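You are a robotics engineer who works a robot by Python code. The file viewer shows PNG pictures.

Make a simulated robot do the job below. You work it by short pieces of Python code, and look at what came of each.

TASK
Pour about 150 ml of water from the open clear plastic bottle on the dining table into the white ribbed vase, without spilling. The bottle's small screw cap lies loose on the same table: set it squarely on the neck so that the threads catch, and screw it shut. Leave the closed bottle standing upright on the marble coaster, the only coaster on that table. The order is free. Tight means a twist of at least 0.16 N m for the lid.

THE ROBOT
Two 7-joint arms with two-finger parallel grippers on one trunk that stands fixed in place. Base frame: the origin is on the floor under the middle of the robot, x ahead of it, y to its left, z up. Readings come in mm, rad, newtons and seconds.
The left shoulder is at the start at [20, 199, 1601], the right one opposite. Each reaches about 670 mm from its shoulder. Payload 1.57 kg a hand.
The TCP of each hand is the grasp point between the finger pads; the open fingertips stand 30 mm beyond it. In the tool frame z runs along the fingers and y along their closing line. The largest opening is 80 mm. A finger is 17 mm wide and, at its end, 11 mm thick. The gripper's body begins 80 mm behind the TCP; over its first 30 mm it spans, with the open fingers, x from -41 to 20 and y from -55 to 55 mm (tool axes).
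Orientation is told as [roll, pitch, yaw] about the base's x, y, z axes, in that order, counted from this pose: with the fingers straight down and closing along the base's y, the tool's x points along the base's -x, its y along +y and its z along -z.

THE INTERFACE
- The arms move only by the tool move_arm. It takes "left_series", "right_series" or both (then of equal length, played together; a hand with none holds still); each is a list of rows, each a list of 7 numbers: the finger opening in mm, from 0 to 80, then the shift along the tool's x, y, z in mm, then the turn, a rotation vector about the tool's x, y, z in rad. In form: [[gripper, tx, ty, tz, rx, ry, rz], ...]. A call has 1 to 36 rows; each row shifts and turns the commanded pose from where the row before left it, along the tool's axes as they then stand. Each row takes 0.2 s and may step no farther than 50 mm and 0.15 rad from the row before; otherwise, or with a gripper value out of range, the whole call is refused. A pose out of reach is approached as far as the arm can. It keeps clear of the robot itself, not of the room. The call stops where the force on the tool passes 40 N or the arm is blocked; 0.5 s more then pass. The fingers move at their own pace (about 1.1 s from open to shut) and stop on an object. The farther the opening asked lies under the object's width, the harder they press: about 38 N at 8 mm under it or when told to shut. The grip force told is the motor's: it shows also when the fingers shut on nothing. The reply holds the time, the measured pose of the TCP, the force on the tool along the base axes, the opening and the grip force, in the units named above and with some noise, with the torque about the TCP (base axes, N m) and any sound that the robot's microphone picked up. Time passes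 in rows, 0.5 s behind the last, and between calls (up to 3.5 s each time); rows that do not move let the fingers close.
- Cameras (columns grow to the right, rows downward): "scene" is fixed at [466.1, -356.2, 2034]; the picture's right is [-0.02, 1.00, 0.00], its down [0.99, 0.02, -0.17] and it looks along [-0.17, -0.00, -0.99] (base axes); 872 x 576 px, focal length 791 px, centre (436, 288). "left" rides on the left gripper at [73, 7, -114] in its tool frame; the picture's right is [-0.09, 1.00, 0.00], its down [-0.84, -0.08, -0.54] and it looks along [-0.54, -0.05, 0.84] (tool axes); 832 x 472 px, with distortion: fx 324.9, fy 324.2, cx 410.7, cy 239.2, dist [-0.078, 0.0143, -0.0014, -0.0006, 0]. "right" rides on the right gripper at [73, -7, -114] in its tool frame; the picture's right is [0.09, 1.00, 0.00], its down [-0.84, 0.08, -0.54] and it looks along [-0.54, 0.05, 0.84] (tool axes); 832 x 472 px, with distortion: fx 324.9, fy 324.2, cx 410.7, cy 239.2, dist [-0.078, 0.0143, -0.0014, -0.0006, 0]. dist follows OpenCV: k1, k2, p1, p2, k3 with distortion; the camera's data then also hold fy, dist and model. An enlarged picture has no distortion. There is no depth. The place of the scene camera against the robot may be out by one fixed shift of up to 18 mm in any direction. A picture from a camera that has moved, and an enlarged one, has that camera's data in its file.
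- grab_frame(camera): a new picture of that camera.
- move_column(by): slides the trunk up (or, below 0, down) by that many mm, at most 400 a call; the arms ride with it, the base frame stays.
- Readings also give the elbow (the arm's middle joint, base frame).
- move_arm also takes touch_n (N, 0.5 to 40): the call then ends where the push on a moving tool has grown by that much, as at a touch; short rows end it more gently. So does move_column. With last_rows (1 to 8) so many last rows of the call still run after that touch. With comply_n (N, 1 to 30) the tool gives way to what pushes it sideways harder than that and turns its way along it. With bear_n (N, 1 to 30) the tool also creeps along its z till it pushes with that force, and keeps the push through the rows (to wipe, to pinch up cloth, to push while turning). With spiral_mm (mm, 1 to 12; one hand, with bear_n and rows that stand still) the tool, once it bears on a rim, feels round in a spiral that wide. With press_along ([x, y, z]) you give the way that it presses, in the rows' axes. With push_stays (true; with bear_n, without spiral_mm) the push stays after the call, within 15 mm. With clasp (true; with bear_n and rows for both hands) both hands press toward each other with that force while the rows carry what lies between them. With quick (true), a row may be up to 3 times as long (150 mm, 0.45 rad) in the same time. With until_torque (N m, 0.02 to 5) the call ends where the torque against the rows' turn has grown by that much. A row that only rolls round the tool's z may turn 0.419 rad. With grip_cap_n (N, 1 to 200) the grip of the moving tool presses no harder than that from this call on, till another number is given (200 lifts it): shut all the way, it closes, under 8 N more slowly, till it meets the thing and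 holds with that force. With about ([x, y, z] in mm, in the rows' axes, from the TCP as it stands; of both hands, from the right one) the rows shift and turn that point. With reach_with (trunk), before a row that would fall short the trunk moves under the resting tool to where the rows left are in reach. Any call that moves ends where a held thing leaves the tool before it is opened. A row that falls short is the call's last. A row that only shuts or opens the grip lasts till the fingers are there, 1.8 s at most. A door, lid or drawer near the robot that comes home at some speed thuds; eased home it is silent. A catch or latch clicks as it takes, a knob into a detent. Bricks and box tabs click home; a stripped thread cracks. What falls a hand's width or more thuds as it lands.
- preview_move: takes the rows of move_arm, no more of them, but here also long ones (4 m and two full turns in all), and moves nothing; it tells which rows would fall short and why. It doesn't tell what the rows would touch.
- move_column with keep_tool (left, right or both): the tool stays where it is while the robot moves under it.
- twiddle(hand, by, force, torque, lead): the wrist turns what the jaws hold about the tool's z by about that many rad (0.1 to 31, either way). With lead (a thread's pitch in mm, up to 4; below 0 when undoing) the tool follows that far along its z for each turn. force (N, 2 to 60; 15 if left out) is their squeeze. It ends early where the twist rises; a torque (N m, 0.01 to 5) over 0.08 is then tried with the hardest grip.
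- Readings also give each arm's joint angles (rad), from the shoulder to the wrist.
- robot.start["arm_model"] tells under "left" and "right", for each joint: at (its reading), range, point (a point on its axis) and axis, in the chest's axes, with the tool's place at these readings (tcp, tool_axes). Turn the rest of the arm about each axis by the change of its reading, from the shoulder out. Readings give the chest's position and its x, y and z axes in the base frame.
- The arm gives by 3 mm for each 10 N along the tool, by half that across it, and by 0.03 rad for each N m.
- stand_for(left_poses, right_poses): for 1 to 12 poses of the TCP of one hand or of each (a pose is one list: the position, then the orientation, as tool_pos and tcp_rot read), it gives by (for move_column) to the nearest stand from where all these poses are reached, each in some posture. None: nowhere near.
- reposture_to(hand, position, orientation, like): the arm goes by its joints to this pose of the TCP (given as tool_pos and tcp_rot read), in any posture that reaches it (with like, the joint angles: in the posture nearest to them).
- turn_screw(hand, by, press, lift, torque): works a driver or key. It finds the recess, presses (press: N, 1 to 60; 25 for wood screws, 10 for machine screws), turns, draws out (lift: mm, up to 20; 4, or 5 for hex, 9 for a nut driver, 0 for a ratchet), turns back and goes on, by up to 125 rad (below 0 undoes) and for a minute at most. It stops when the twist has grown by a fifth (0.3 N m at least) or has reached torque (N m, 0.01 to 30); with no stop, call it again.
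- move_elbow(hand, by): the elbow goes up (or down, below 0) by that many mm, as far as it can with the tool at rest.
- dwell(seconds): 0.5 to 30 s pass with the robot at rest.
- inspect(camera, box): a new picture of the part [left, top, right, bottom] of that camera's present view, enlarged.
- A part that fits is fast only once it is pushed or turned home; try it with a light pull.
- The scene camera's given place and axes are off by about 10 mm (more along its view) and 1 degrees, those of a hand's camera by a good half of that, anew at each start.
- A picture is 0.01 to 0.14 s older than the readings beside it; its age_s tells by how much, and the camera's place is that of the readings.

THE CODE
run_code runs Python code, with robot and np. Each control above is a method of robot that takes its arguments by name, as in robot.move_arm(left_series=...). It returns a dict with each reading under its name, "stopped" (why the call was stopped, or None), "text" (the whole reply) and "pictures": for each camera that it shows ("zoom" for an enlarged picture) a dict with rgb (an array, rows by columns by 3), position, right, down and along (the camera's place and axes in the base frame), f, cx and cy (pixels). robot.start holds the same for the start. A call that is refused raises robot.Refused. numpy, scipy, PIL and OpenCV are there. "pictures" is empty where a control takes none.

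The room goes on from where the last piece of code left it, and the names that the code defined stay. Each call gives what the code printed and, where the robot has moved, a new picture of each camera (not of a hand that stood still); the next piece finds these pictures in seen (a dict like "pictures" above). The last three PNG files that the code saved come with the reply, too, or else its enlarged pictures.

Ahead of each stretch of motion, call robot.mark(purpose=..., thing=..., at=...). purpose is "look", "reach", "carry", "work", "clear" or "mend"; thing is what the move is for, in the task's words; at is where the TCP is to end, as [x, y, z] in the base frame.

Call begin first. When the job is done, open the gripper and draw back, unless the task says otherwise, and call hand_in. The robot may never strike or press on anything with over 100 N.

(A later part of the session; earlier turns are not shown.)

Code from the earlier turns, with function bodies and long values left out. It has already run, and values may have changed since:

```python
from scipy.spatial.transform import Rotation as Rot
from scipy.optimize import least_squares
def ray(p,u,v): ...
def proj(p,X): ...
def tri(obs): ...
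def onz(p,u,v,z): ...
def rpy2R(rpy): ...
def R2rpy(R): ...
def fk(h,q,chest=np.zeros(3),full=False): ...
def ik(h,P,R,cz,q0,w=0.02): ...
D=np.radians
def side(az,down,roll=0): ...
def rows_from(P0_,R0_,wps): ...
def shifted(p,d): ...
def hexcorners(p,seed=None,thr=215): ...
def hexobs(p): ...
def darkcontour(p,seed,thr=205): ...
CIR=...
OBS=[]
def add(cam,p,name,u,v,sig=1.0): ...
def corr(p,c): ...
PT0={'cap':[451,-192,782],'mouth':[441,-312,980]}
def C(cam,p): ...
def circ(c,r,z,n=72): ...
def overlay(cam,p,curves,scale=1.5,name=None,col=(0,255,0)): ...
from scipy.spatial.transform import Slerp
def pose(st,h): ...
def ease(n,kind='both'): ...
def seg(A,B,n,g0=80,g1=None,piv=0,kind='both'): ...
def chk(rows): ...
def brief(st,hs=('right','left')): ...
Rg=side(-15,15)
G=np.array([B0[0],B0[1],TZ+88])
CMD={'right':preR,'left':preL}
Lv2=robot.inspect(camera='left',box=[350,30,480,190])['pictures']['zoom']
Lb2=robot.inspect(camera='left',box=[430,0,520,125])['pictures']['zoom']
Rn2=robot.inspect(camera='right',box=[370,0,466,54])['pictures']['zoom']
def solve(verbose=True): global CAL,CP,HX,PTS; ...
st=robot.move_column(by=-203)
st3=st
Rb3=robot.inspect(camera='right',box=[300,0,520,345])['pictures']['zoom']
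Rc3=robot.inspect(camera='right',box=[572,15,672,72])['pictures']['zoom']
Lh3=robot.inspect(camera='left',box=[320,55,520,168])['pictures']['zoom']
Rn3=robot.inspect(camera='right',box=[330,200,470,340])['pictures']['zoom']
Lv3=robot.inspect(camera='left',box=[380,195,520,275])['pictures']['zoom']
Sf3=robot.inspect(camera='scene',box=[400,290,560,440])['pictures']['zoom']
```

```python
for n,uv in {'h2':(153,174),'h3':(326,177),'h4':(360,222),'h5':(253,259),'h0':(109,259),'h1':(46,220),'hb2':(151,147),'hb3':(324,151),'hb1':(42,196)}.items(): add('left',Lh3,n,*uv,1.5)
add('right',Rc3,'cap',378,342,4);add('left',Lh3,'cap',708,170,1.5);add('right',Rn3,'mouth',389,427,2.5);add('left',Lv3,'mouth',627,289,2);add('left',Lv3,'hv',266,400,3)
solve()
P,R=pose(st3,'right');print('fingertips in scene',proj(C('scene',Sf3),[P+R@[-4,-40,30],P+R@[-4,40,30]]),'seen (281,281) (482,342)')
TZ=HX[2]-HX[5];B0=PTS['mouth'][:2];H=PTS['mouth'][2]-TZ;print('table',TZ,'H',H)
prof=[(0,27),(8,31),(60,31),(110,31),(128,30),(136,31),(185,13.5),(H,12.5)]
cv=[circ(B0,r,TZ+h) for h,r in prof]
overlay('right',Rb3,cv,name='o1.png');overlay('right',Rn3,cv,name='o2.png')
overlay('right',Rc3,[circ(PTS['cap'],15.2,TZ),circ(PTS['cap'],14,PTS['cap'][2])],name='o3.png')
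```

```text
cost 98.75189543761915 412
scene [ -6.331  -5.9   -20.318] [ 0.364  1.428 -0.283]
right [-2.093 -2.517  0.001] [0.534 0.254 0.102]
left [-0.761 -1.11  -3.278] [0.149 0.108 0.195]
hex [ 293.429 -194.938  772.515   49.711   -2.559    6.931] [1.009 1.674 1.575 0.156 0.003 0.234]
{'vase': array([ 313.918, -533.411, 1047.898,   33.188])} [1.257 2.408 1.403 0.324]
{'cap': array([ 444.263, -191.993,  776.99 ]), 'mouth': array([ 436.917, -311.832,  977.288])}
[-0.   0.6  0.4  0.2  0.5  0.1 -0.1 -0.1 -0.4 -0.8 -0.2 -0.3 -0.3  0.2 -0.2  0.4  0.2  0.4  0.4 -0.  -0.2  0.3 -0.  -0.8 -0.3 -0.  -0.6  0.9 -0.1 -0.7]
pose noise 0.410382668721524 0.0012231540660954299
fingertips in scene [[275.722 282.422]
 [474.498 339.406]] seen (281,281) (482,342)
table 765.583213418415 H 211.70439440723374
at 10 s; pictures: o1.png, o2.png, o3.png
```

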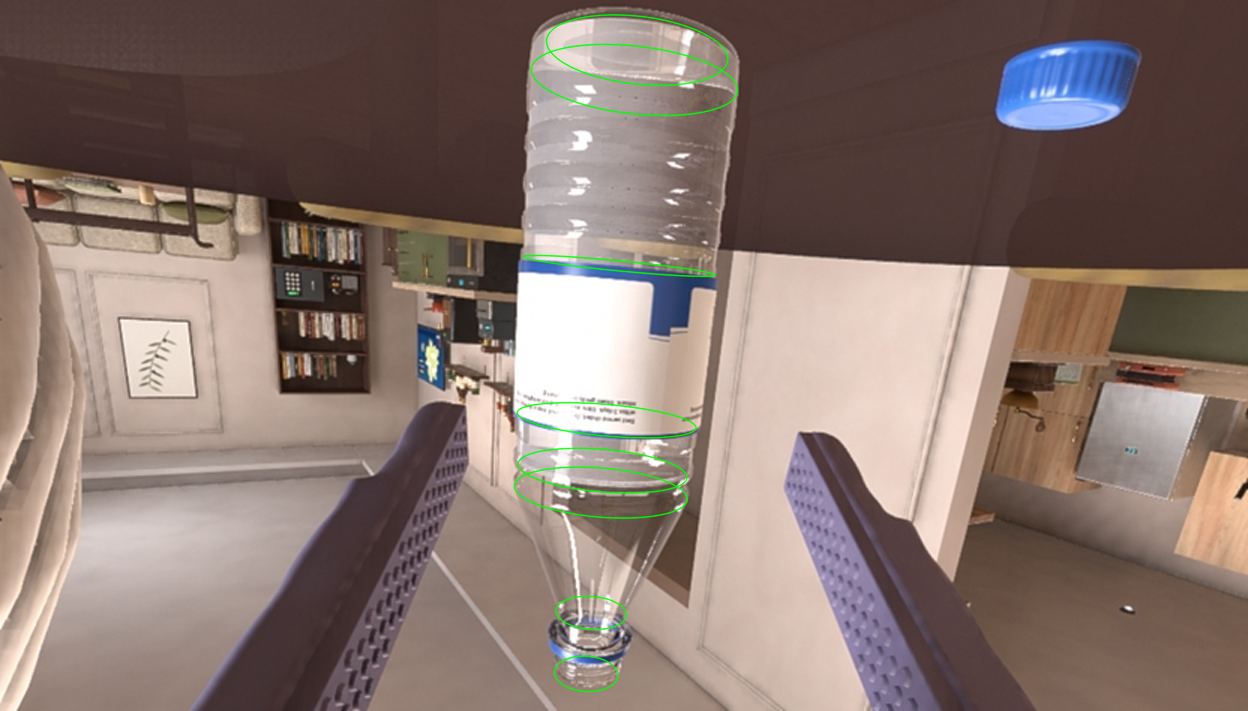

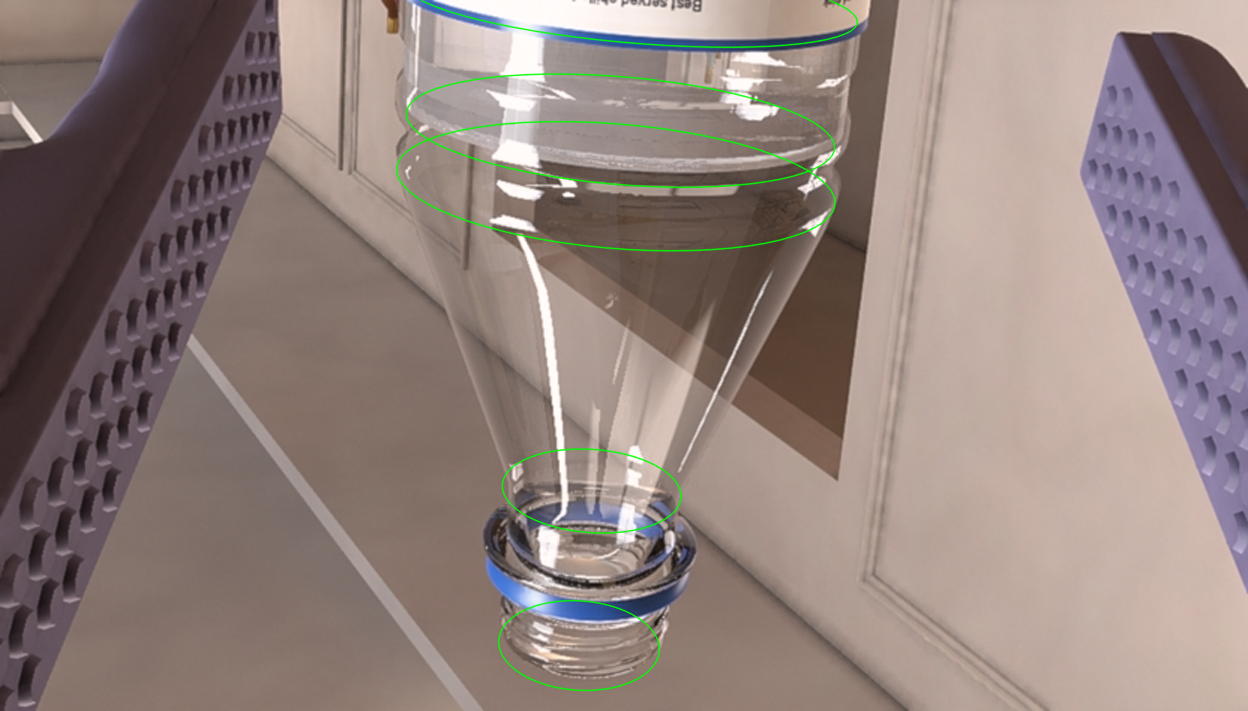

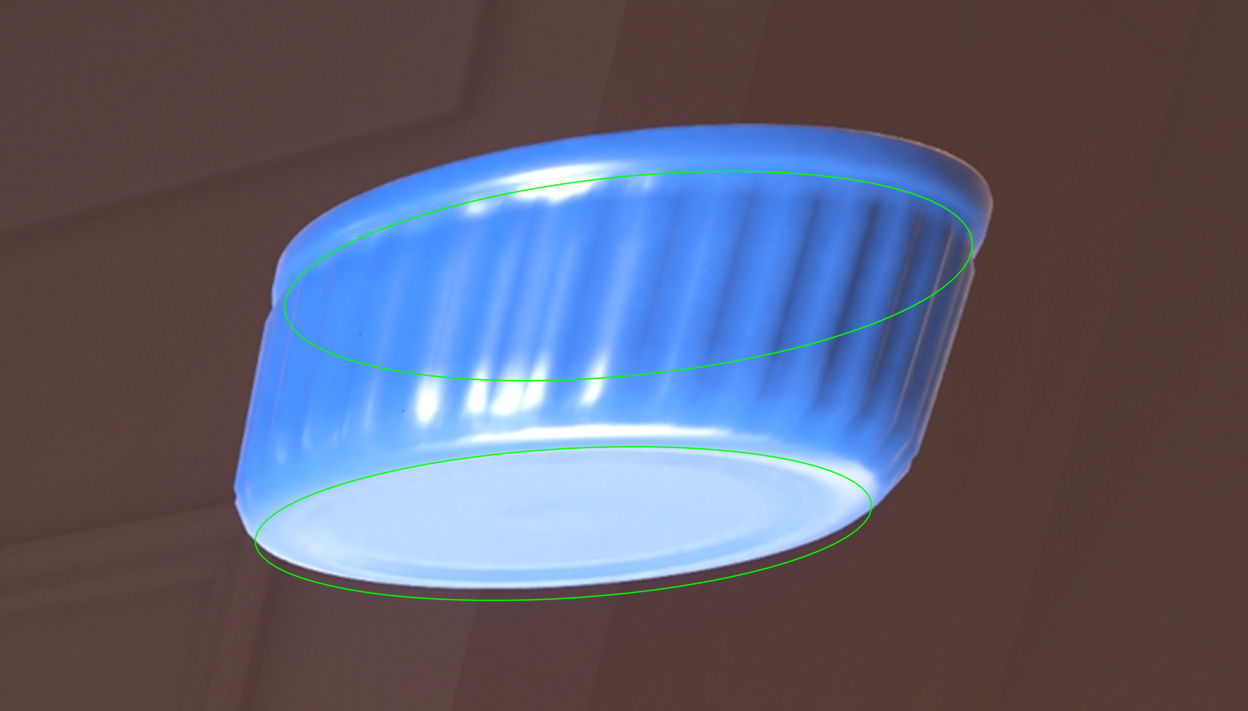

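```python
Rf3=robot.inspect(camera='right',box=[300,170,530,250])['pictures']['zoom']
Lf3=robot.inspect(camera='left',box=[300,160,530,240])['pictures']['zoom']
Sg3=robot.inspect(camera='scene',box=[420,335,520,401])['pictures']['zoom']
P,R=pose(st3,'right')
print(proj(C('right',Rf3),[P+R@[8.5,-40,30],P+R@[8.5,40,30],P+R@[-8.5,-40,30],P+R@[-8.5,40,30]]))
print(proj(C('left',Lf3),[P+R@[8.5,51,30],P+R@[-8.5,51,30]]))
print(proj(C('scene',Sg3),[P+R@[-8.5,-40,30],P+R@[-8.5,40,30]]))
P,R=pose(st3,'left')
print(proj(C('left',Lf3),[P+R@[8.5,-40,30],P+R@[8.5,40,30],P+R@[-8.5,-40,30],P+R@[-8.5,40,30]]))
```

```text
[[100.243 179.673]
 [689.082 229.018]
 [105.495 290.092]
 [662.673 334.067]]
[[537.739 145.35 ]
 [551.992 187.221]]
[[158.152 253.777]
 [611.261 383.679]]
[[111.907 253.267]
 [689.482 202.416]
 [138.12  356.656]
 [684.72  310.892]]
at 10 s; pictures: 050_zoom.png, 051_zoom.png, 052_zoom.png
```

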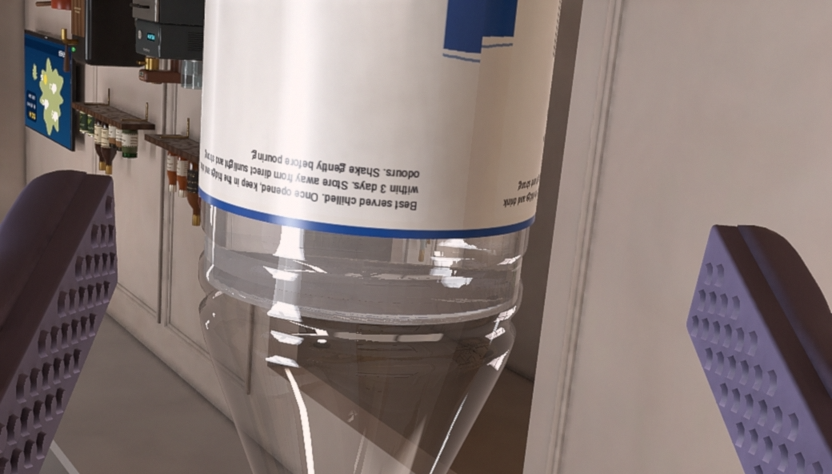

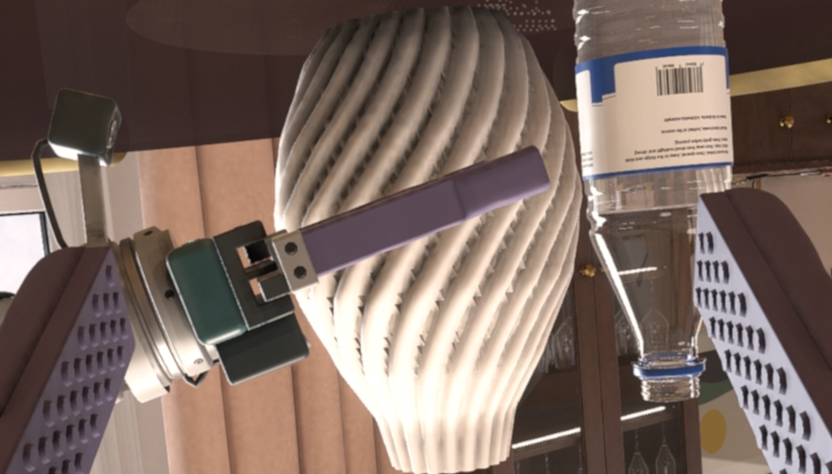

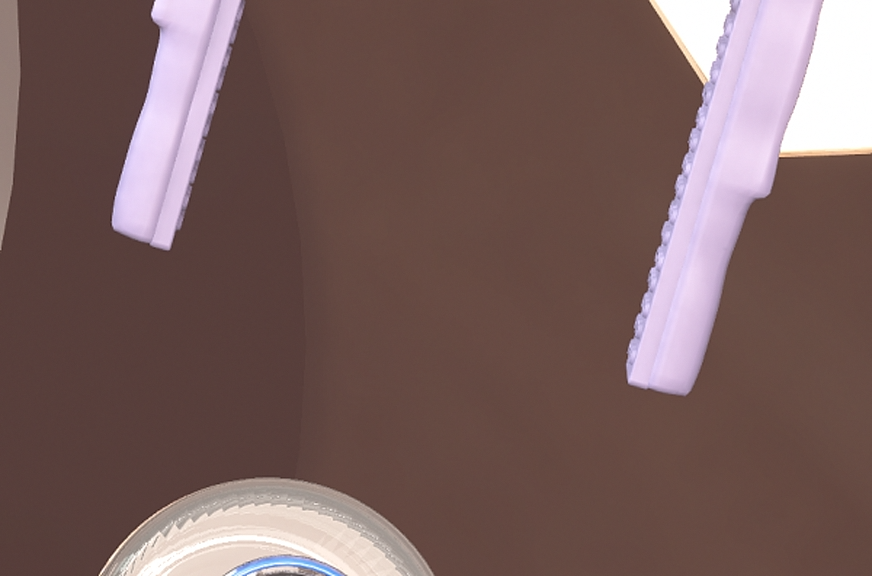

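```python
FIX=[]
def addf(cam,p,stx,h,sx,sy,u,v,sig=2,extra=0): FIX.append((cam,p,pose(stx,h),stx[h+'_width'],sx,sy,u,v,sig,extra,cam==h))
for (sx,sy),uv in {(1,-1):(113,176),(1,1):(715,225),(-1,-1):(117,279),(-1,1):(687,326)}.items(): addf('right',Rf3,st3,'right',sx,sy,*uv)
for (sx,sy),uv in {(1,-1):(110,247),(1,1):(700,195),(-1,-1):(134,345),(-1,1):(694,300)}.items(): addf('left',Lf3,st3,'left',sx,sy,*uv)
addf('scene',Sg3,st3,'right',-1,-1,169,250,4);addf('scene',Sg3,st3,'right',-1,1,632,385,4)
addf('left',Lf3,st3,'right',1,1,539,147,3,9);addf('left',Lf3,st3,'right',-1,1,552,186,3,9)
def solve(verbose=True):
    global CAL,PTS,HX,CP,FG
    names=sorted({o[2] for o in OBS if o[2][0]!='h'});pics=[]
    for o in [x[1] for x in OBS]+[x[1] for x in CIR]+[x[1] for x in FIX]:
        k=tuple(np.round(o['position'],1))
        if k not in pics: pics.append(k)
    x0=np.r_[np.zeros(18),[300,-195,776,51,-2.55,8],[320,-535,1050,33],[8,1,30],np.concatenate([PT0[n] for n in names]),np.zeros(6*len(pics))]
    def un(x):
        cal={'scene':x[0:6],'right':x[6:12],'left':x[12:18]};hx=x[18:24];cp={'vase':x[24:28]};i=31
        pts={n:x[i+3*j:i+3*j+3] for j,n in enumerate(names)};i+=3*len(names)
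        for k in range(6):
            an=hx[4]-k*np.pi/3;pts[f'h{k}']=hx[:3]+hx[3]*np.array([np.cos(an),np.sin(an),0]);pts[f'hb{k}']=pts[f'h{k}']-[0,0,hx[5]]
        pts['hv']=x[24:27]
        return cal,hx,cp,pts,x[i:].reshape(-1,6)
    def f(x):
        cal,hx,cp,pts,nz=un(x);res=[];cache={}
        def cam(c,p):
            if id(p) not in cache: cache[id(p)]=corr(p,cal[c]+(0 if c=='scene' else nz[pics.index(tuple(np.round(p['position'],1)))]))
            return cache[id(p)]
        for c,p,n,u,v,sg in OBS: res+=list((proj(cam(c,p),pts[n])[0]-[u,v])/sg)
        for c,p,(P,R),w,sx,sy,u,v,sg,ex,own in FIX:
            res+=list((proj(corr(p,cal[c]) if own else cam(c,p),P+R@[sx*x[28],sy*(w/2+x[29]+ex),x[30]])[0]-[u,v])/sg)
        for c,p,uv,n in CIR:
            q=cam(c,p);d=np.outer((uv[:,0]-q['cx'])/q['f'],q['right'])+np.outer((uv[:,1]-q['cy'])/q['f'],q['down'])+q['along']
            X=q['position']+d*((cp[n][2]-q['position'][2])/d[:,2])[:,None]
            res+=list((np.linalg.norm(X[:,:2]-cp[n][:2],axis=1)-cp[n][3])/5)
        res+=list(x[0:3]/12)+list(x[3:6]/.012)+list(x[6:9]/3.5)+list(x[9:12]/.007)+list(x[12:15]/3.5)+list(x[15:18]/.007)+list((x[28:31]-[8.2,.7,30])/.7)
        res+=list((nz/np.array([.6,.6,.6,.0015,.0015,.0015])).ravel())
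        return np.array(res)
    so=least_squares(f,x0,x_scale='jac');CAL,HX,CP,PTS,nz=un(so.x);FG=so.x[28:31]
    sd=np.sqrt(np.diag(np.linalg.inv(so.jac.T@so.jac)))
    if verbose:
        print('cost',2*so.cost,len(so.fun)-len(x0),'finger',FG)
        for k,v in CAL.items(): print(k,v[:3],np.degrees(v[3:]))
        print('hex',HX,sd[18:24]);print(CP,sd[24:28]);print({n:PTS[n] for n in names})
        print(so.fun[:2*len(OBS)+2*len(FIX)].round(1)[-50:]);print('pose noise',np.abs(nz[:,:3]).max(),np.abs(nz[:,3:]).max())
solve()
B0=PTS['mouth'][:2].copy();TZ=PTS['cap'][2]-13;H=PTS['mouth'][2]-TZ;print(B0,TZ,H)
G=np.array([B0[0],B0[1],TZ+88])
cur=pose(st,'right')
wr=seg(cur,(G,Rg),8);rr=rows_from(*cur,wr);print(chk(rr),Rg.T@(G-cur[0]))
print(robot.preview_move(right_series=rr)['text'])
```

```text
cost 110.23914971437237 436 finger [ 8.071  0.96  30.039]
scene [-10.599  -5.039 -22.248] [ 0.412  1.517 -0.308]
right [-4.931 -1.222 -0.332] [0.662 0.327 0.115]
left [-1.16   0.376 -3.277] [0.227 0.088 0.214]
hex [ 293.201 -196.846  772.397   49.841   -2.559    6.951] [0.473 0.529 0.579 0.102 0.002 0.232]
{'vase': array([ 314.163, -535.998, 1048.383,   33.166])} [0.713 0.819 0.903 0.303]
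{'cap': array([ 444.37 , -193.881,  776.863]), 'mouth': array([ 437.117, -314.246,  977.791])}
[ 0.4  0.  -0.2 -0.1 -0.4 -0.6  0.  -0.2 -0.   0.2  0.1  0.3  0.2  0.4  0.7 -0.  -0.3  0.2 -0.8 -0.9 -0.  -0.5 -0.8  0.7  0.1 -0.6  0.1 -0.4 -0.6  0.4  0.2  0.7  0.3 -0.2 -0.4  0.3 -0.2  0.1  0.1
  0.6  0.3 -0.6 -0.7  0.4 -0.6 -0.  -0.2 -0.2  0.   0. ]
pose noise 0.44196352656399285 0.0011242720847061604
[ 437.117 -314.246] 763.8629166540285 213.9277756587095
(8, 15.8, 0.001) [ 2.943 -5.608 98.503]
every row is in reach
at 10 s; pictures: scene
```

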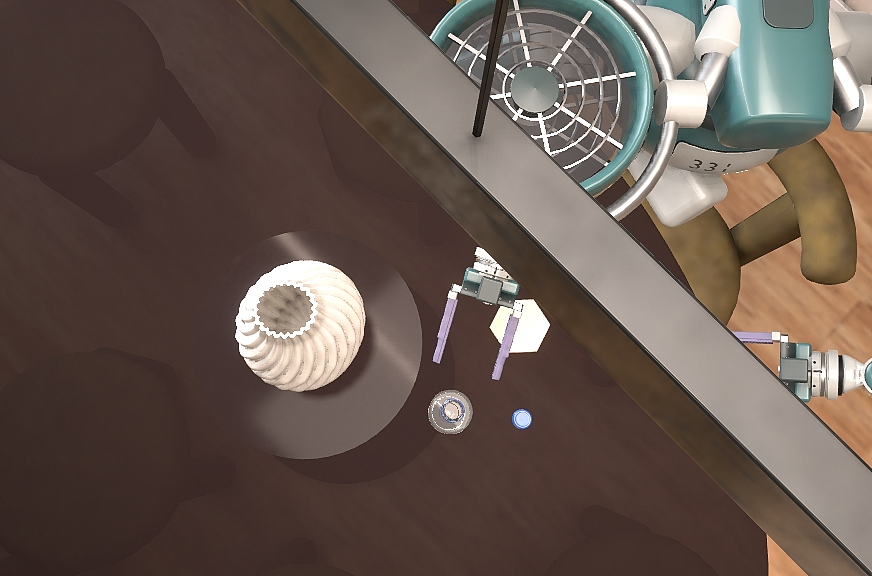

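```python
robot.mark(purpose='reach',thing='open clear plastic bottle',at=[float(x) for x in G])
rr2=rr+[[80,0,0,0,0,0,0],[40,0,0,0,0,0,0]]
st=robot.move_arm(right_series=rr2,grip_cap_n=18);print(st['text'])
```

```text
t: 13.5
left_tool_pos: [367.8, 80.2, 907.3]
left_tcp_rot: [0.006, -1.135, -1.66]
left_wrist_force: [0.3, -0.1, 0.0]
left_mean force: [0.0, -0.11, -0.1]
left_wrist_torque: [-0.02, 0.0, 0.01]
left_width: 80.0
left_grip_force: 0.1
left_joint angles: [0.693, 0.571, -0.749, 1.122, 1.99, -1.337, -1.592]
left_elbow: [169.1, 313.8, 1041.4]
right_tool_pos: [436.3, -313.8, 852.6]
right_tcp_rot: [0.007, -1.309, -0.27]
right_wrist_force: [0.8, 0.3, 0.4]
right_mean force: [-0.01, -0.31, 0.02]
right_wrist_torque: [0.05, -0.06, -0.06]
right_width: 63.6
right_grip_force: 15.6
right_joint angles: [0.028, 0.649, -0.529, 1.564, -0.916, -0.663, 1.709]
right_elbow: [50.5, -333.4, 989.2]
right joints allow a turn about the tool's z of: [3.84, -5.585]
trunk travel left (down, up): [-563.0, 677.0]
chest position: [0.5, 0.4, 1189.0]
chest axes: [[1.0, 0.0, 0.0], [0.0, 1.0, -0.0001], [0.0, 0.0001, 1.0]]
at 14 s; pictures: scene, right
```

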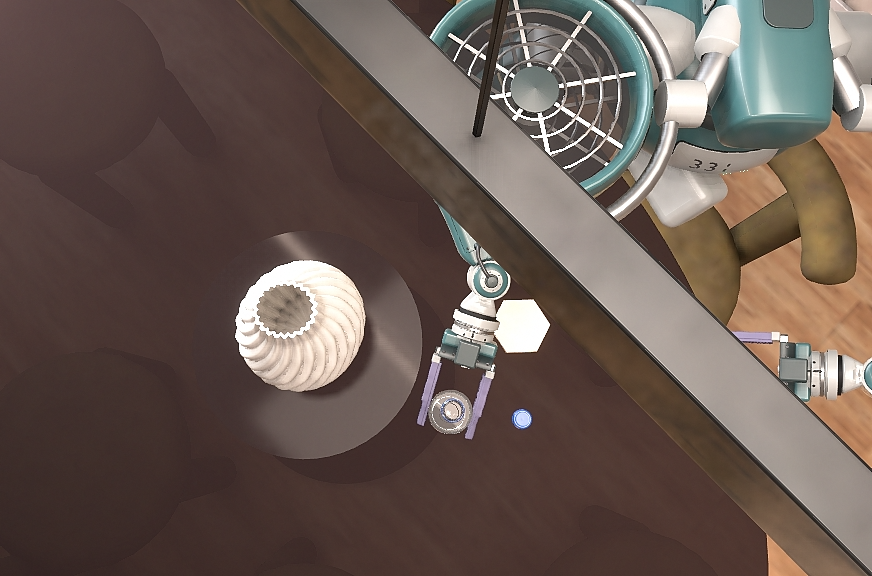

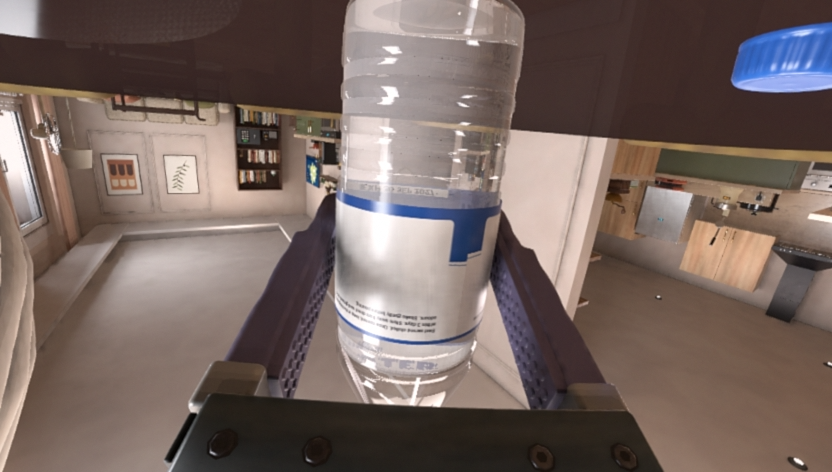

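```python
stG=st
hh=np.arange(1.5,213.9,.5)
rin=np.interp(hh,[0,3,8,137,187,214],[26,29.5,31,31,12,10.9])
def vol(th):
    th=np.radians(th)
    # keep points with h*cos - x*sin <= H*cos - r*sin  (x toward the lip)
    x0=(hh*np.cos(th)-(213.9*np.cos(th)-10.9*np.sin(th)))/np.sin(th)
    c=np.clip(x0/rin,-1,1);return float((rin**2*(np.arccos(c)-c*np.sqrt(1-c*c))).sum()*.5/1000)
V0=float((np.pi*rin**2)[hh<128].sum()*.5/1000);print('V0',V0,'full',(np.pi*rin**2).sum()*.5/1000)
print([(t,round(vol(t))) for t in list(range(60,76,3))+list(range(76,92))])
ub=Rg.T@np.array([0,0,1.]);HG=88.0;HM=213.9-HG
V=CP['vase'][:2].copy();VZ=CP['vase'][2]
vpz=[764,780,850,900,950,990,1020,VZ];vpr=[50,62,91,97,85,63,45,41]
bh=np.array([0,4,30,60,100,137,150,165,180,187,191,193,199,200,213.9]);br=np.array([28,32,32,32,32,32,27.5,22,16,13.5,13.5,16.5,16,14,13.5])
bhh=np.linspace(0,213.9,80);brr=np.interp(bhh,bh,br)
e1=np.array([0,1.,0]);e2=np.cross(ub,e1);an=np.linspace(0,2*np.pi,24,endpoint=False)
BOT=np.concatenate([(h-HG)*ub+r*(np.outer(np.cos(an),e1)+np.outer(np.sin(an),e2)) for h,r in zip(bhh,brr)])
def box(x,y,z,n=5): return np.array(np.meshgrid(np.linspace(*x,n),np.linspace(*y,n),np.linspace(*z,n))).reshape(3,-1).T
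GRP=np.concatenate([box((-9,9),(-50,-32),(-80,30)),box((-9,9),(32,50),(-80,30)),box((-41,20),(-55,55),(-110,-80)),box((-40,40),(-40,40),(-240,-110)),box((55,95),(-30,15),(-135,-95))])
zz=np.linspace(764,VZ,120);VP=np.c_[np.interp(zz,vpz,vpr),zz];VP=np.r_[VP,np.c_[np.linspace(31,41,6),np.full(6,VZ)]]
def clear(P,R,pts):
    X=P+pts@R.T;rz=np.c_[np.linalg.norm(X[:,:2]-V,axis=1),X[:,2]]
    return float(np.linalg.norm(rz[:,None]-VP[None],axis=2).min())
PHI=-115
def pourR(th,phi=PHI,spin=0):
    dirv=np.array([np.cos(D(phi)),np.sin(D(phi)),0]);ax=np.cross([0,0,1],dirv)
    return Rot.from_rotvec(ax*D(th)).as_matrix()@side(phi+90+spin,15),dirv
def pourpose(th,back,up,phi=PHI,spin=-8):
    R,dv=pourR(th,phi,spin);u=R@ub;dn=dv*np.cos(D(th))-np.array([0,0,1])*np.sin(D(th))
    lip=np.r_[V,VZ+up]-dv*back
    return lip-12*dn-HM*u,R
for th in (55,60,65,70,75,80,85,90):
    print(th,[(up,round(clear(*pourpose(th,8,up),BOT),1),round(clear(*pourpose(th,8,up),GRP))) for up in (15,20,25,30,35,40,50)])
P,R=pourpose(80,8,25);print(P,P-210*R[:,2],R[:,2])
```

```text
V0 380.3780323823637 full 496.67667239981296
[(60, 487), (63, 483), (66, 476), (69, 465), (72, 450), (75, 427), (76, 417), (77, 405), (78, 391), (79, 375), (80, 356), (81, 335), (82, 314), (83, 291), (84, 268), (85, 245), (86, 222), (87, 199), (88, 176), (89, 153), (90, 131), (91, 110)]
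55 [(15, 0.7, 5), (20, 0.5, 7), (25, 0.3, 10), (30, 0.3, 12), (35, 1.5, 15), (40, 3.5, 17), (50, 9.3, 22)]
60 [(15, 0.3, 16), (20, 0.5, 18), (25, 0.1, 20), (30, 1.9, 23), (35, 4.9, 25), (40, 8.0, 28), (50, 14.5, 32)]
65 [(15, 0.5, 26), (20, 0.1, 28), (25, 2.2, 31), (30, 5.7, 33), (35, 9.0, 36), (40, 12.5, 38), (50, 19.6, 43)]
70 [(15, 0.5, 36), (20, 2.1, 38), (25, 5.8, 41), (30, 9.5, 43), (35, 13.2, 46), (40, 17.0, 48), (50, 24.6, 52)]
75 [(15, 1.6, 41), (20, 5.4, 44), (25, 9.4, 47), (30, 13.4, 49), (35, 17.4, 52), (40, 21.4, 54), (50, 29.6, 55)]
80 [(15, 4.6, 46), (20, 8.7, 49), (25, 12.9, 51), (30, 17.2, 54), (35, 21.4, 57), (40, 25.7, 57), (50, 34.3, 59)]
85 [(15, 7.6, 51), (20, 12.1, 54), (25, 16.5, 56), (30, 20.9, 59), (35, 25.4, 60), (40, 29.9, 61), (50, 38.9, 62)]
90 [(15, 10.7, 56), (20, 15.4, 59), (25, 20.0, 61), (30, 24.7, 62), (35, 29.3, 63), (40, 33.9, 63), (50, 43.2, 65)]
[ 370.824 -414.488 1063.339] [ 168.224 -373.665 1100.579] [ 0.965 -0.194 -0.177]
at 14 s; pictures: none, as the robot has not moved
```

```python
def bez(Ps,t):
    Ps=[np.array(p,float) for p in Ps]
    while len(Ps)>1: Ps=[a*(1-t)+b*t for a,b in zip(Ps[:-1],Ps[1:])]
    return Ps[0]
def sm(t): t=np.clip(t,0,1);return 3*t*t-2*t**3
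Pe,Re=pourpose(70,8,36);print(Pe)
n=24;sl=Slerp([0,1],Rot.from_matrix([Rg,Re]));wp=[]
for t in np.arange(1,n+1)/n:
    wp.append((40,bez([G,G+[0,0,150],[405,-355,1085],Pe],sm(t)),sl(sm((t-.2)/.8)).as_matrix()))
rr=rows_from(G,Rg,wp);print(chk(rr))
print([(round(clear(P,R,BOT)),round(clear(P,R,GRP)),round(np.degrees(np.arccos(min(1,(R@ub)[2]))))) for g,P,R in wp])
ext=[(40,*pourpose(t,8,u)) for t,u in ((78,28),(87,22))]
print(robot.preview_move(right_series=rows_from(G,Rg,wp+ext))['text'])
```

```text
[ 369.278 -417.805 1052.599]
(24, 19.1, 0.098)
[(125, 94, 0), (125, 94, 0), (124, 94, 0), (124, 94, 0), (123, 94, 0), (121, 94, 1), (120, 96, 3), (119, 98, 5), (119, 99, 9), (121, 100, 13), (120, 100, 17), (119, 100, 22), (118, 99, 27), (108, 91, 33), (97, 84, 38), (85, 76, 44), (72, 70, 49), (60, 64, 54), (48, 60, 58), (37, 56, 62), (28, 53, 65), (20, 50, 68), (16, 47, 69), (14, 46, 70)]
every row is in reach
at 14 s; pictures: scene
```

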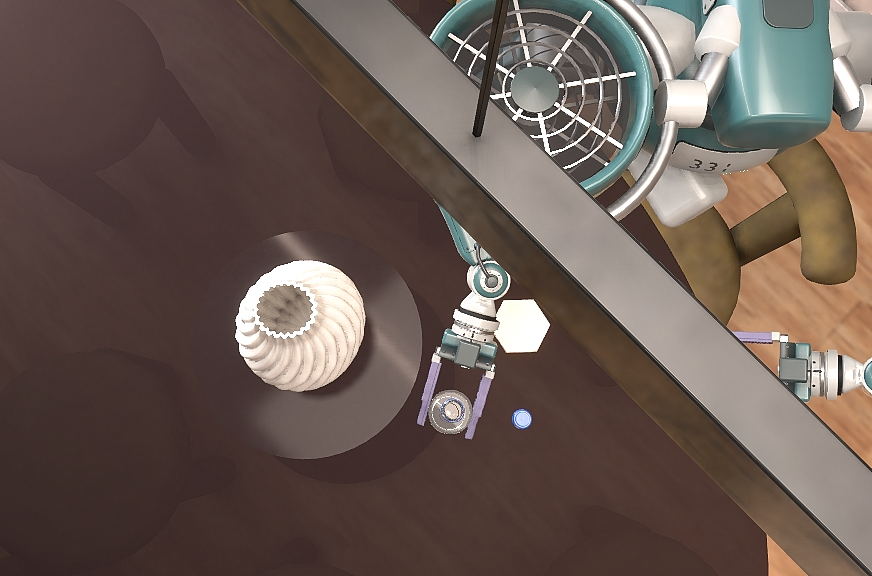

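```python
robot.mark(purpose='carry',thing='open clear plastic bottle',at=[float(x) for x in Pe])
st=robot.move_arm(right_series=rr);brief(st,('right',))
CMD['right']=(Pe,Re)
def resid(st,h='right'):
    P,R=pose(st,h);return (P-CMD[h][0]).round(1),np.degrees(Rot.from_matrix(R@CMD[h][1].T).as_rotvec()).round(2),'tilt',round(float(np.degrees(np.arccos(min(1,(R@ub)[2])))),2)
print(resid(st))
st=robot.dwell(seconds=3);print(st['text']);print(resid(st))
Sp=robot.inspect(camera='scene',box=[230,250,470,420])['pictures']['zoom']
Lp=robot.inspect(camera='left',box=[350,215,510,325])['pictures']['zoom']
```

```text
t 18.7 stopped None chest [0.3, 0.6, 1188.6]
right [367.8, -416.8, 1052.2] [1.345, -0.305, -1.74] F [0.4, -0.6, -4.8] T [-0.07, 0.04, -0.01] w 63.6 14.8 q [-0.642, 0.862, 0.618, 2.26, 0.257, -0.618, 2.046] el [-50.2, -389.0, 1062.4]
(array([-1.5,  1. , -0.4]), array([-0.23, -0.02, -0.24]), 'tilt', 69.8)
t: 21.7
left_tool_pos: [367.5, 80.5, 907.2]
left_tcp_rot: [0.006, -1.135, -1.66]
left_wrist_force: [-0.3, 0.2, 0.4]
left_mean force: [-0.02, -0.06, 0.15]
left_wrist_torque: [0.02, 0.01, 0.02]
left_width: 80.0
left_grip_force: 0.1
left_joint angles: [0.693, 0.571, -0.749, 1.124, 1.99, -1.337, -1.59]
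left_elbow: [168.5, 313.4, 1037.7]
right_tool_pos: [367.9, -416.6, 1052.2]
right_tcp_rot: [1.345, -0.305, -1.738]
right_wrist_force: [0.8, 0.9, -3.1]
right_mean force: [-0.07, -0.06, -3.79]
right_wrist_torque: [-0.07, 0.02, 0.0]
right_width: 63.6
right_grip_force: 14.8
right_joint angles: [-0.642, 0.862, 0.616, 2.26, 0.255, -0.618, 2.046]
right_elbow: [-50.2, -389.0, 1062.4]
trunk travel left (down, up): [-563.0, 677.0]
chest position: [0.3, 0.6, 1188.6]
chest axes: [[1.0, 0.0, -0.0003], [0.0, 1.0, 0.0003], [0.0003, -0.0003, 1.0]]
(array([-1.4,  1.2, -0.4]), array([-0.23, -0.02, -0.13]), 'tilt', 69.8)
at 22 s; pictures: scene, right, 061_zoom.png, 062_zoom.png
```

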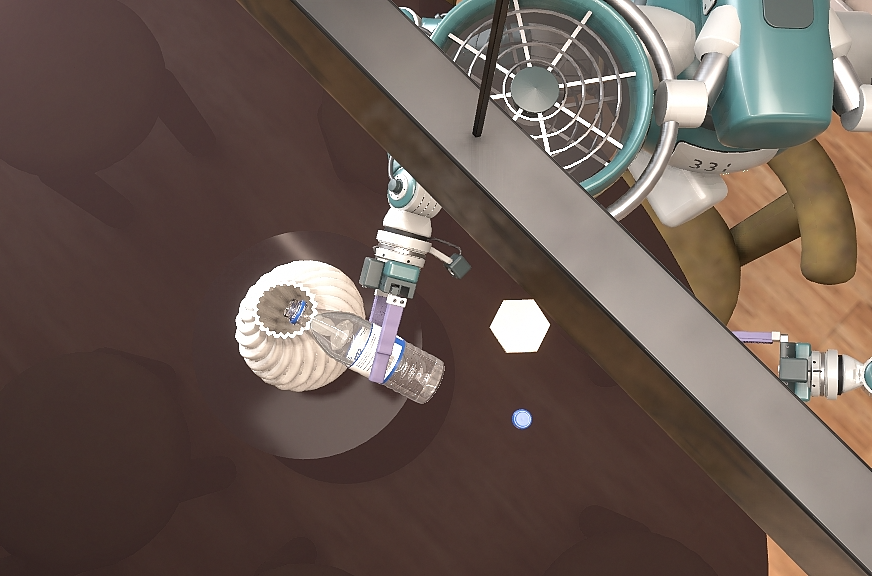

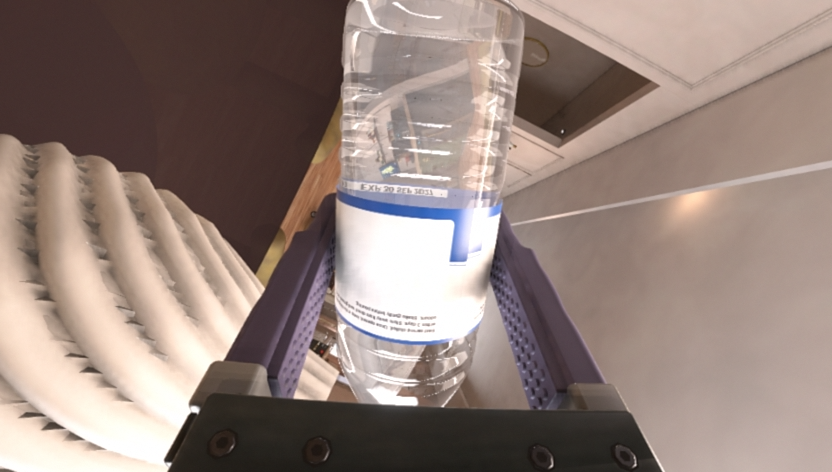

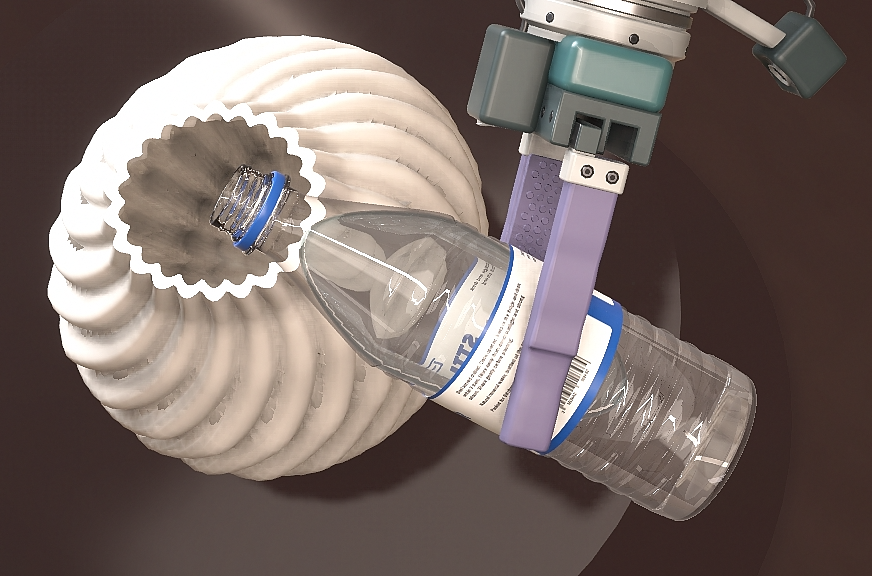

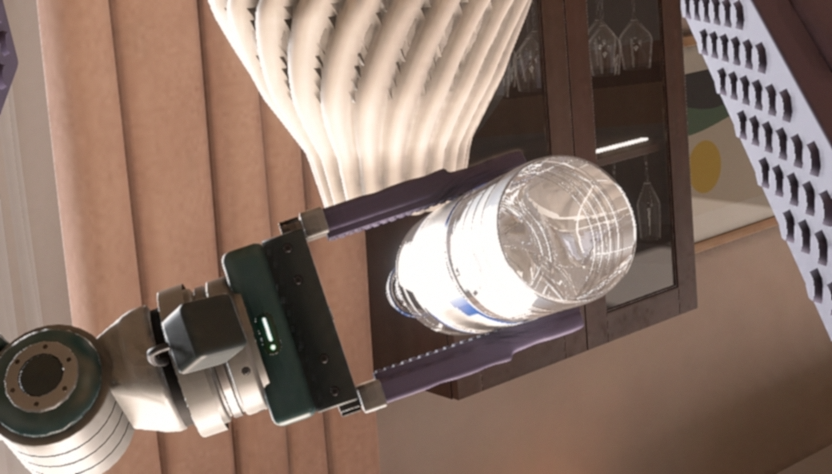

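```python
W0=[(3,-3.79)]
st=robot.dwell(seconds=10);print(st['right_mean force'],st['left_mean force']);W0.append((10,st['right_mean force'][2]))
w0=sum(a*b for a,b in W0)/sum(a for a,b in W0);print(w0)
def botcurves(P,R,hs_=((0,28),(8,32),(62,32),(112,32),(137,32),(187,13.5),(213.9,12.5))):
    a=np.linspace(0,2*np.pi,50)
    return [P+((h-HG)*ub+r*(np.outer(np.cos(a),e1)+np.outer(np.sin(a),e2)))@R.T for h,r in hs_]
P,R=pose(st,'right')
overlay('scene',Sp,botcurves(P,R)+[circ(V,33,VZ),circ(V,1,VZ)],name='o1.png')
overlay('left',Lp,botcurves(P,R)+[circ(V,38,VZ)],name='o2.png')
```

```text
[-0.04, -0.02, -3.79] [-0.01, -0.13, 0.0]
-3.7899999999999996
at 32 s; pictures: scene, o1.png, o2.png
```

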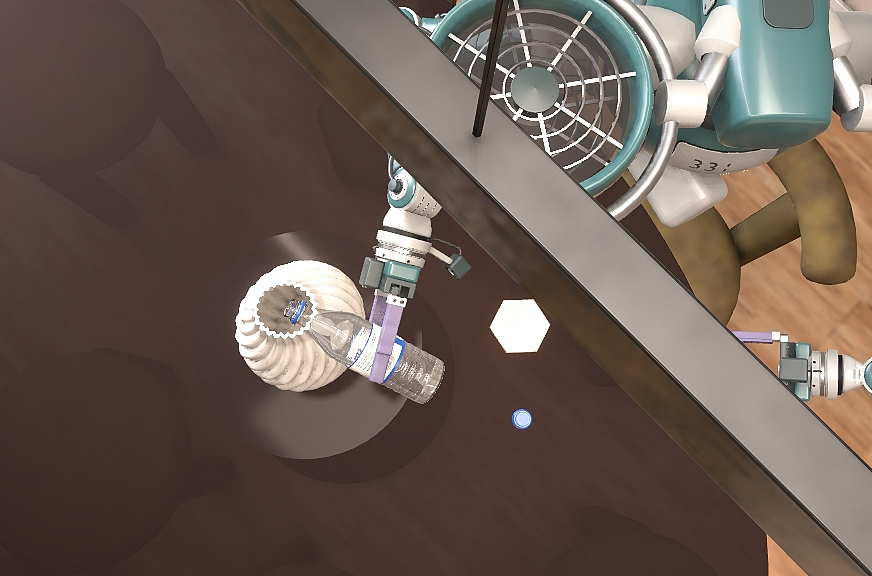

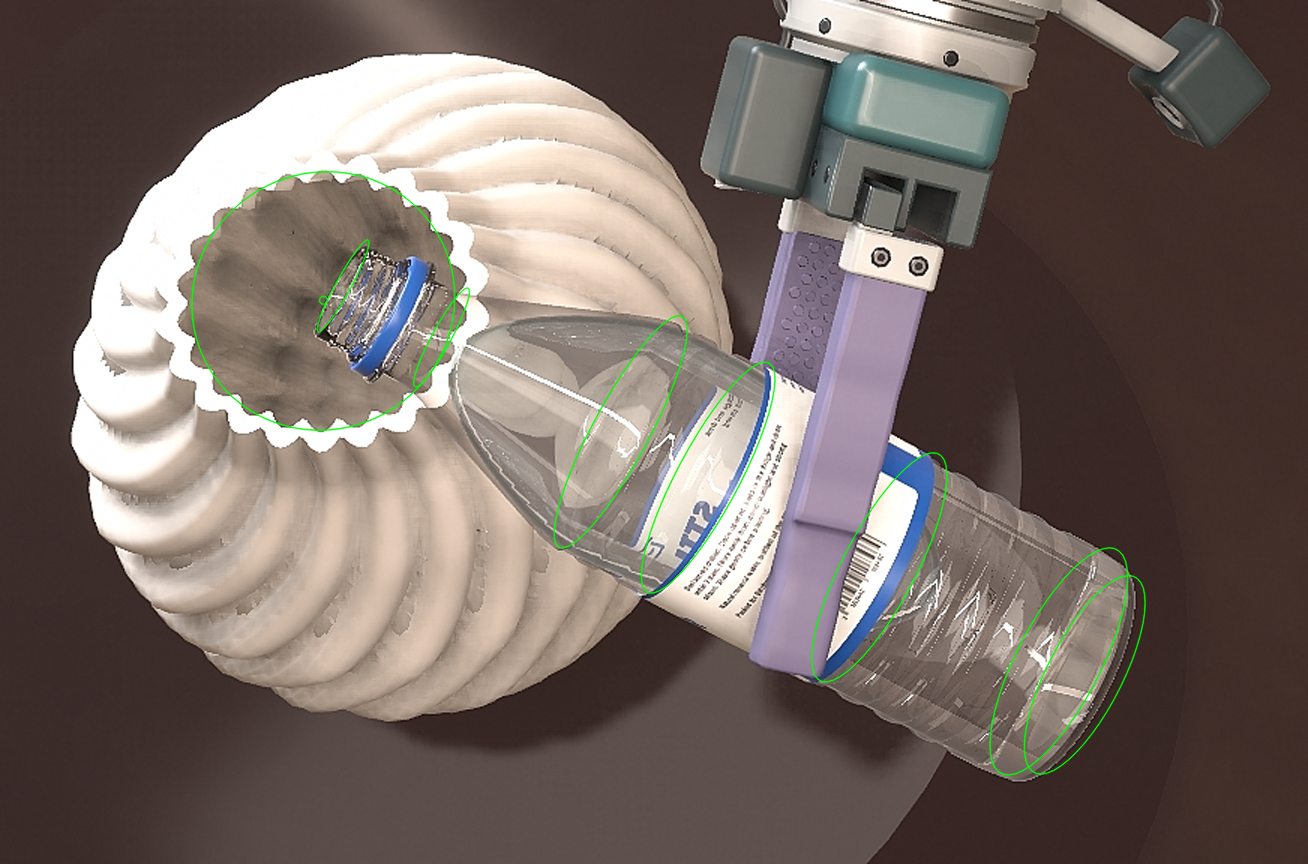

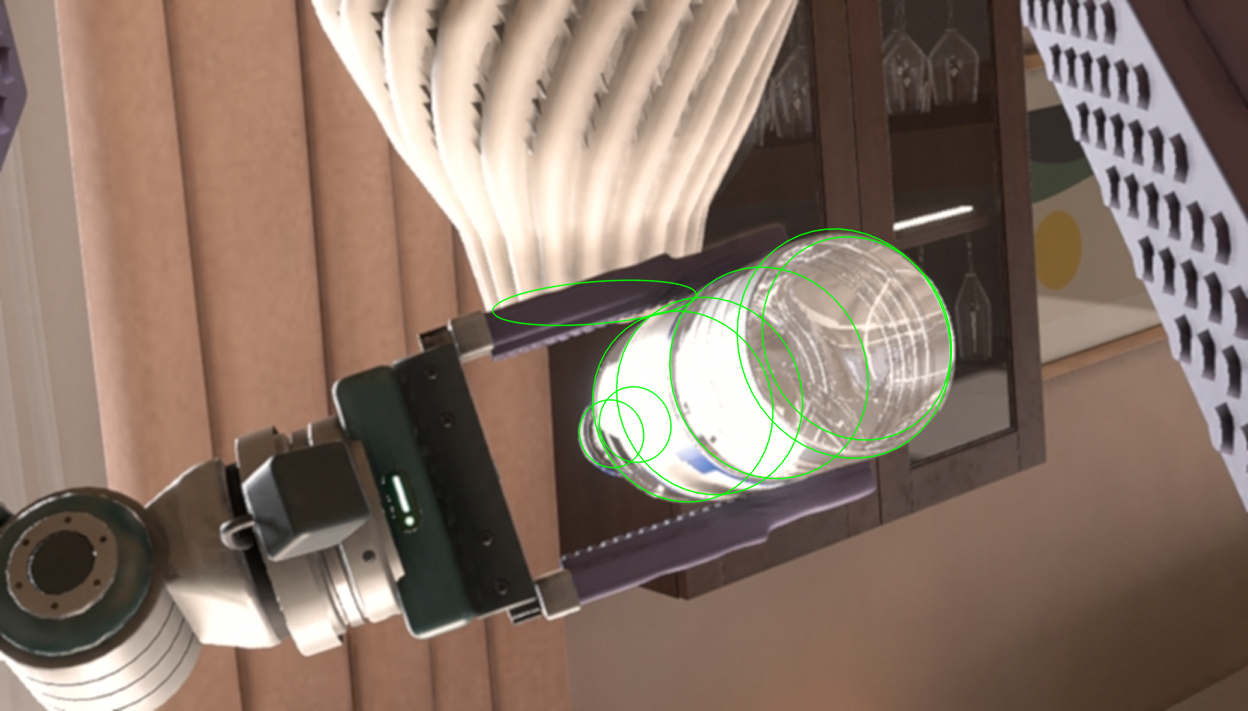

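```python
def upf(th): return float(np.interp(th,[70,75,80,85,90],[36,30,25,21,19]))
def backf(th): return float(np.interp(th,[70,76],[8,4]))
def tilt(ths):
    wp=[(40,*pourpose(t,backf(t),upf(t))) for t in ths]
    out=robot.move_arm(right_series=rows_from(*CMD['right'],wp));CMD['right']=wp[-1][1:]
    return out
robot.mark(purpose='work',thing='water, from the bottle into the white ribbed vase',at=[float(x) for x in pourpose(86,4,21)[0]])
ths=np.interp(np.arange(1,21),[0,1,3,7,12,18,20],[70,70.4,72.3,76.5,79.3,81.7,82])
LOG=[]
st=tilt(ths);print(st['t'],st['stopped'],resid(st))
Sp1=robot.inspect(camera='scene',box=[245,270,365,350])['pictures']['zoom']
for i in range(2):
    st=robot.dwell(seconds=2);LOG.append((st['t'],2,82,st['right_mean force'][2]));print(LOG[-1],'poured',(LOG[-1][3]-w0)/9.81*1000)
Sp2=robot.inspect(camera='scene',box=[245,270,365,350])['pictures']['zoom']
Lp2=robot.inspect(camera='left',box=[380,235,490,305])['pictures']['zoom']
```

```text
35.9 None (array([-0.4,  1.7, -0.1]), array([ 0.06,  0.05, -0.03]), 'tilt', 82.04)
(38.2, 2, 82, -3.58) poured 21.406727828746128
(40.3, 2, 82, -3.5) poured 29.56167176350658
at 41 s; pictures: scene, right, 067_zoom.png, 070_zoom.png, 071_zoom.png
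```

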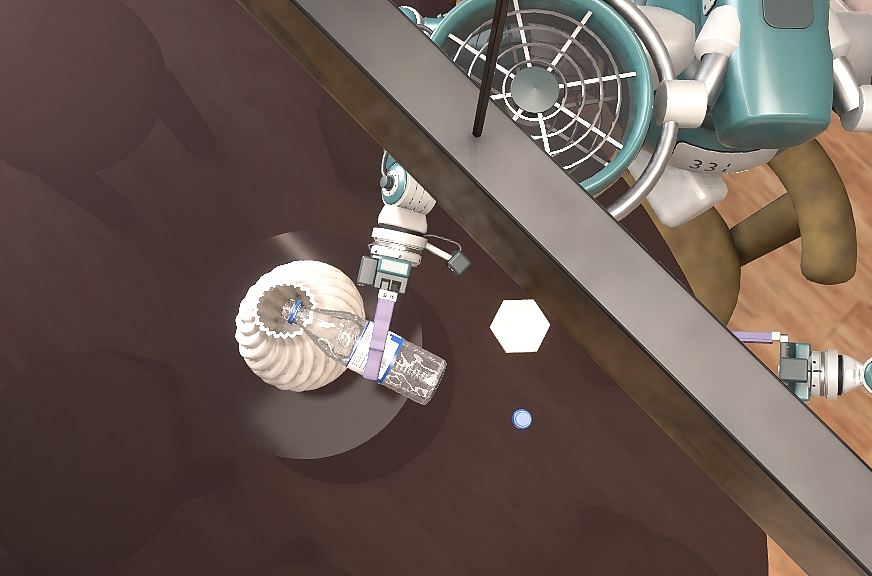

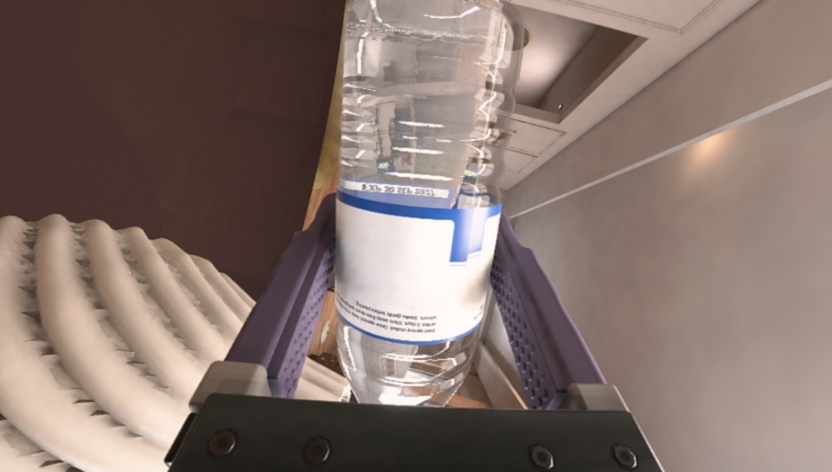

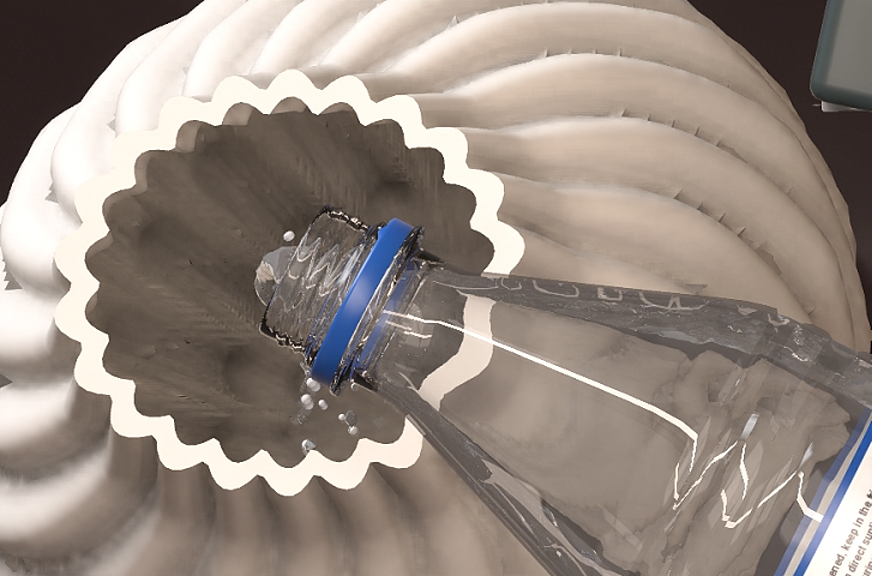

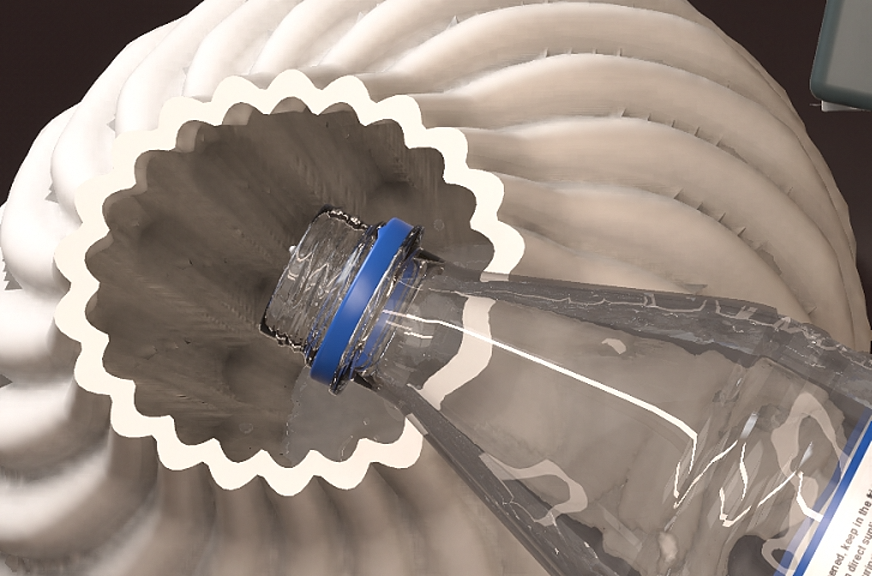

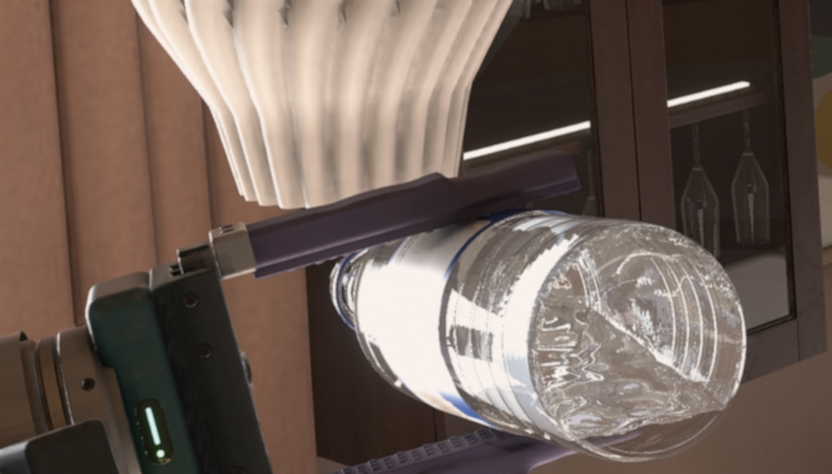

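```python
ths=np.linspace(82,86,21)[1:]
st=tilt(ths);print(st['t'],st['stopped'],resid(st))
Sp3=robot.inspect(camera='scene',box=[245,270,365,350])['pictures']['zoom']
for sec in (2,3,4):
    st=robot.dwell(seconds=sec);LOG.append((st['t'],sec,86,st['right_mean force'][2]));print(LOG[-1],'poured',(LOG[-1][3]-w0)/9.81*1000,resid(st)[-1])
Sp4=robot.inspect(camera='scene',box=[245,270,365,350])['pictures']['zoom']
```

```text
48.9 None (array([-0.1,  2.2,  0.1]), array([-0.08,  0.07, -0.01]), 'tilt', 85.9)
(51.2, 2, 86, -2.91) poured 89.70438328236487 85.87
(54.4, 3, 86, -2.81) poured 99.89806320081544 85.87
(58.5, 4, 86, -2.59) poured 122.3241590214067 85.87
at 59 s; pictures: scene, right, 074_zoom.png, 078_zoom.png
```

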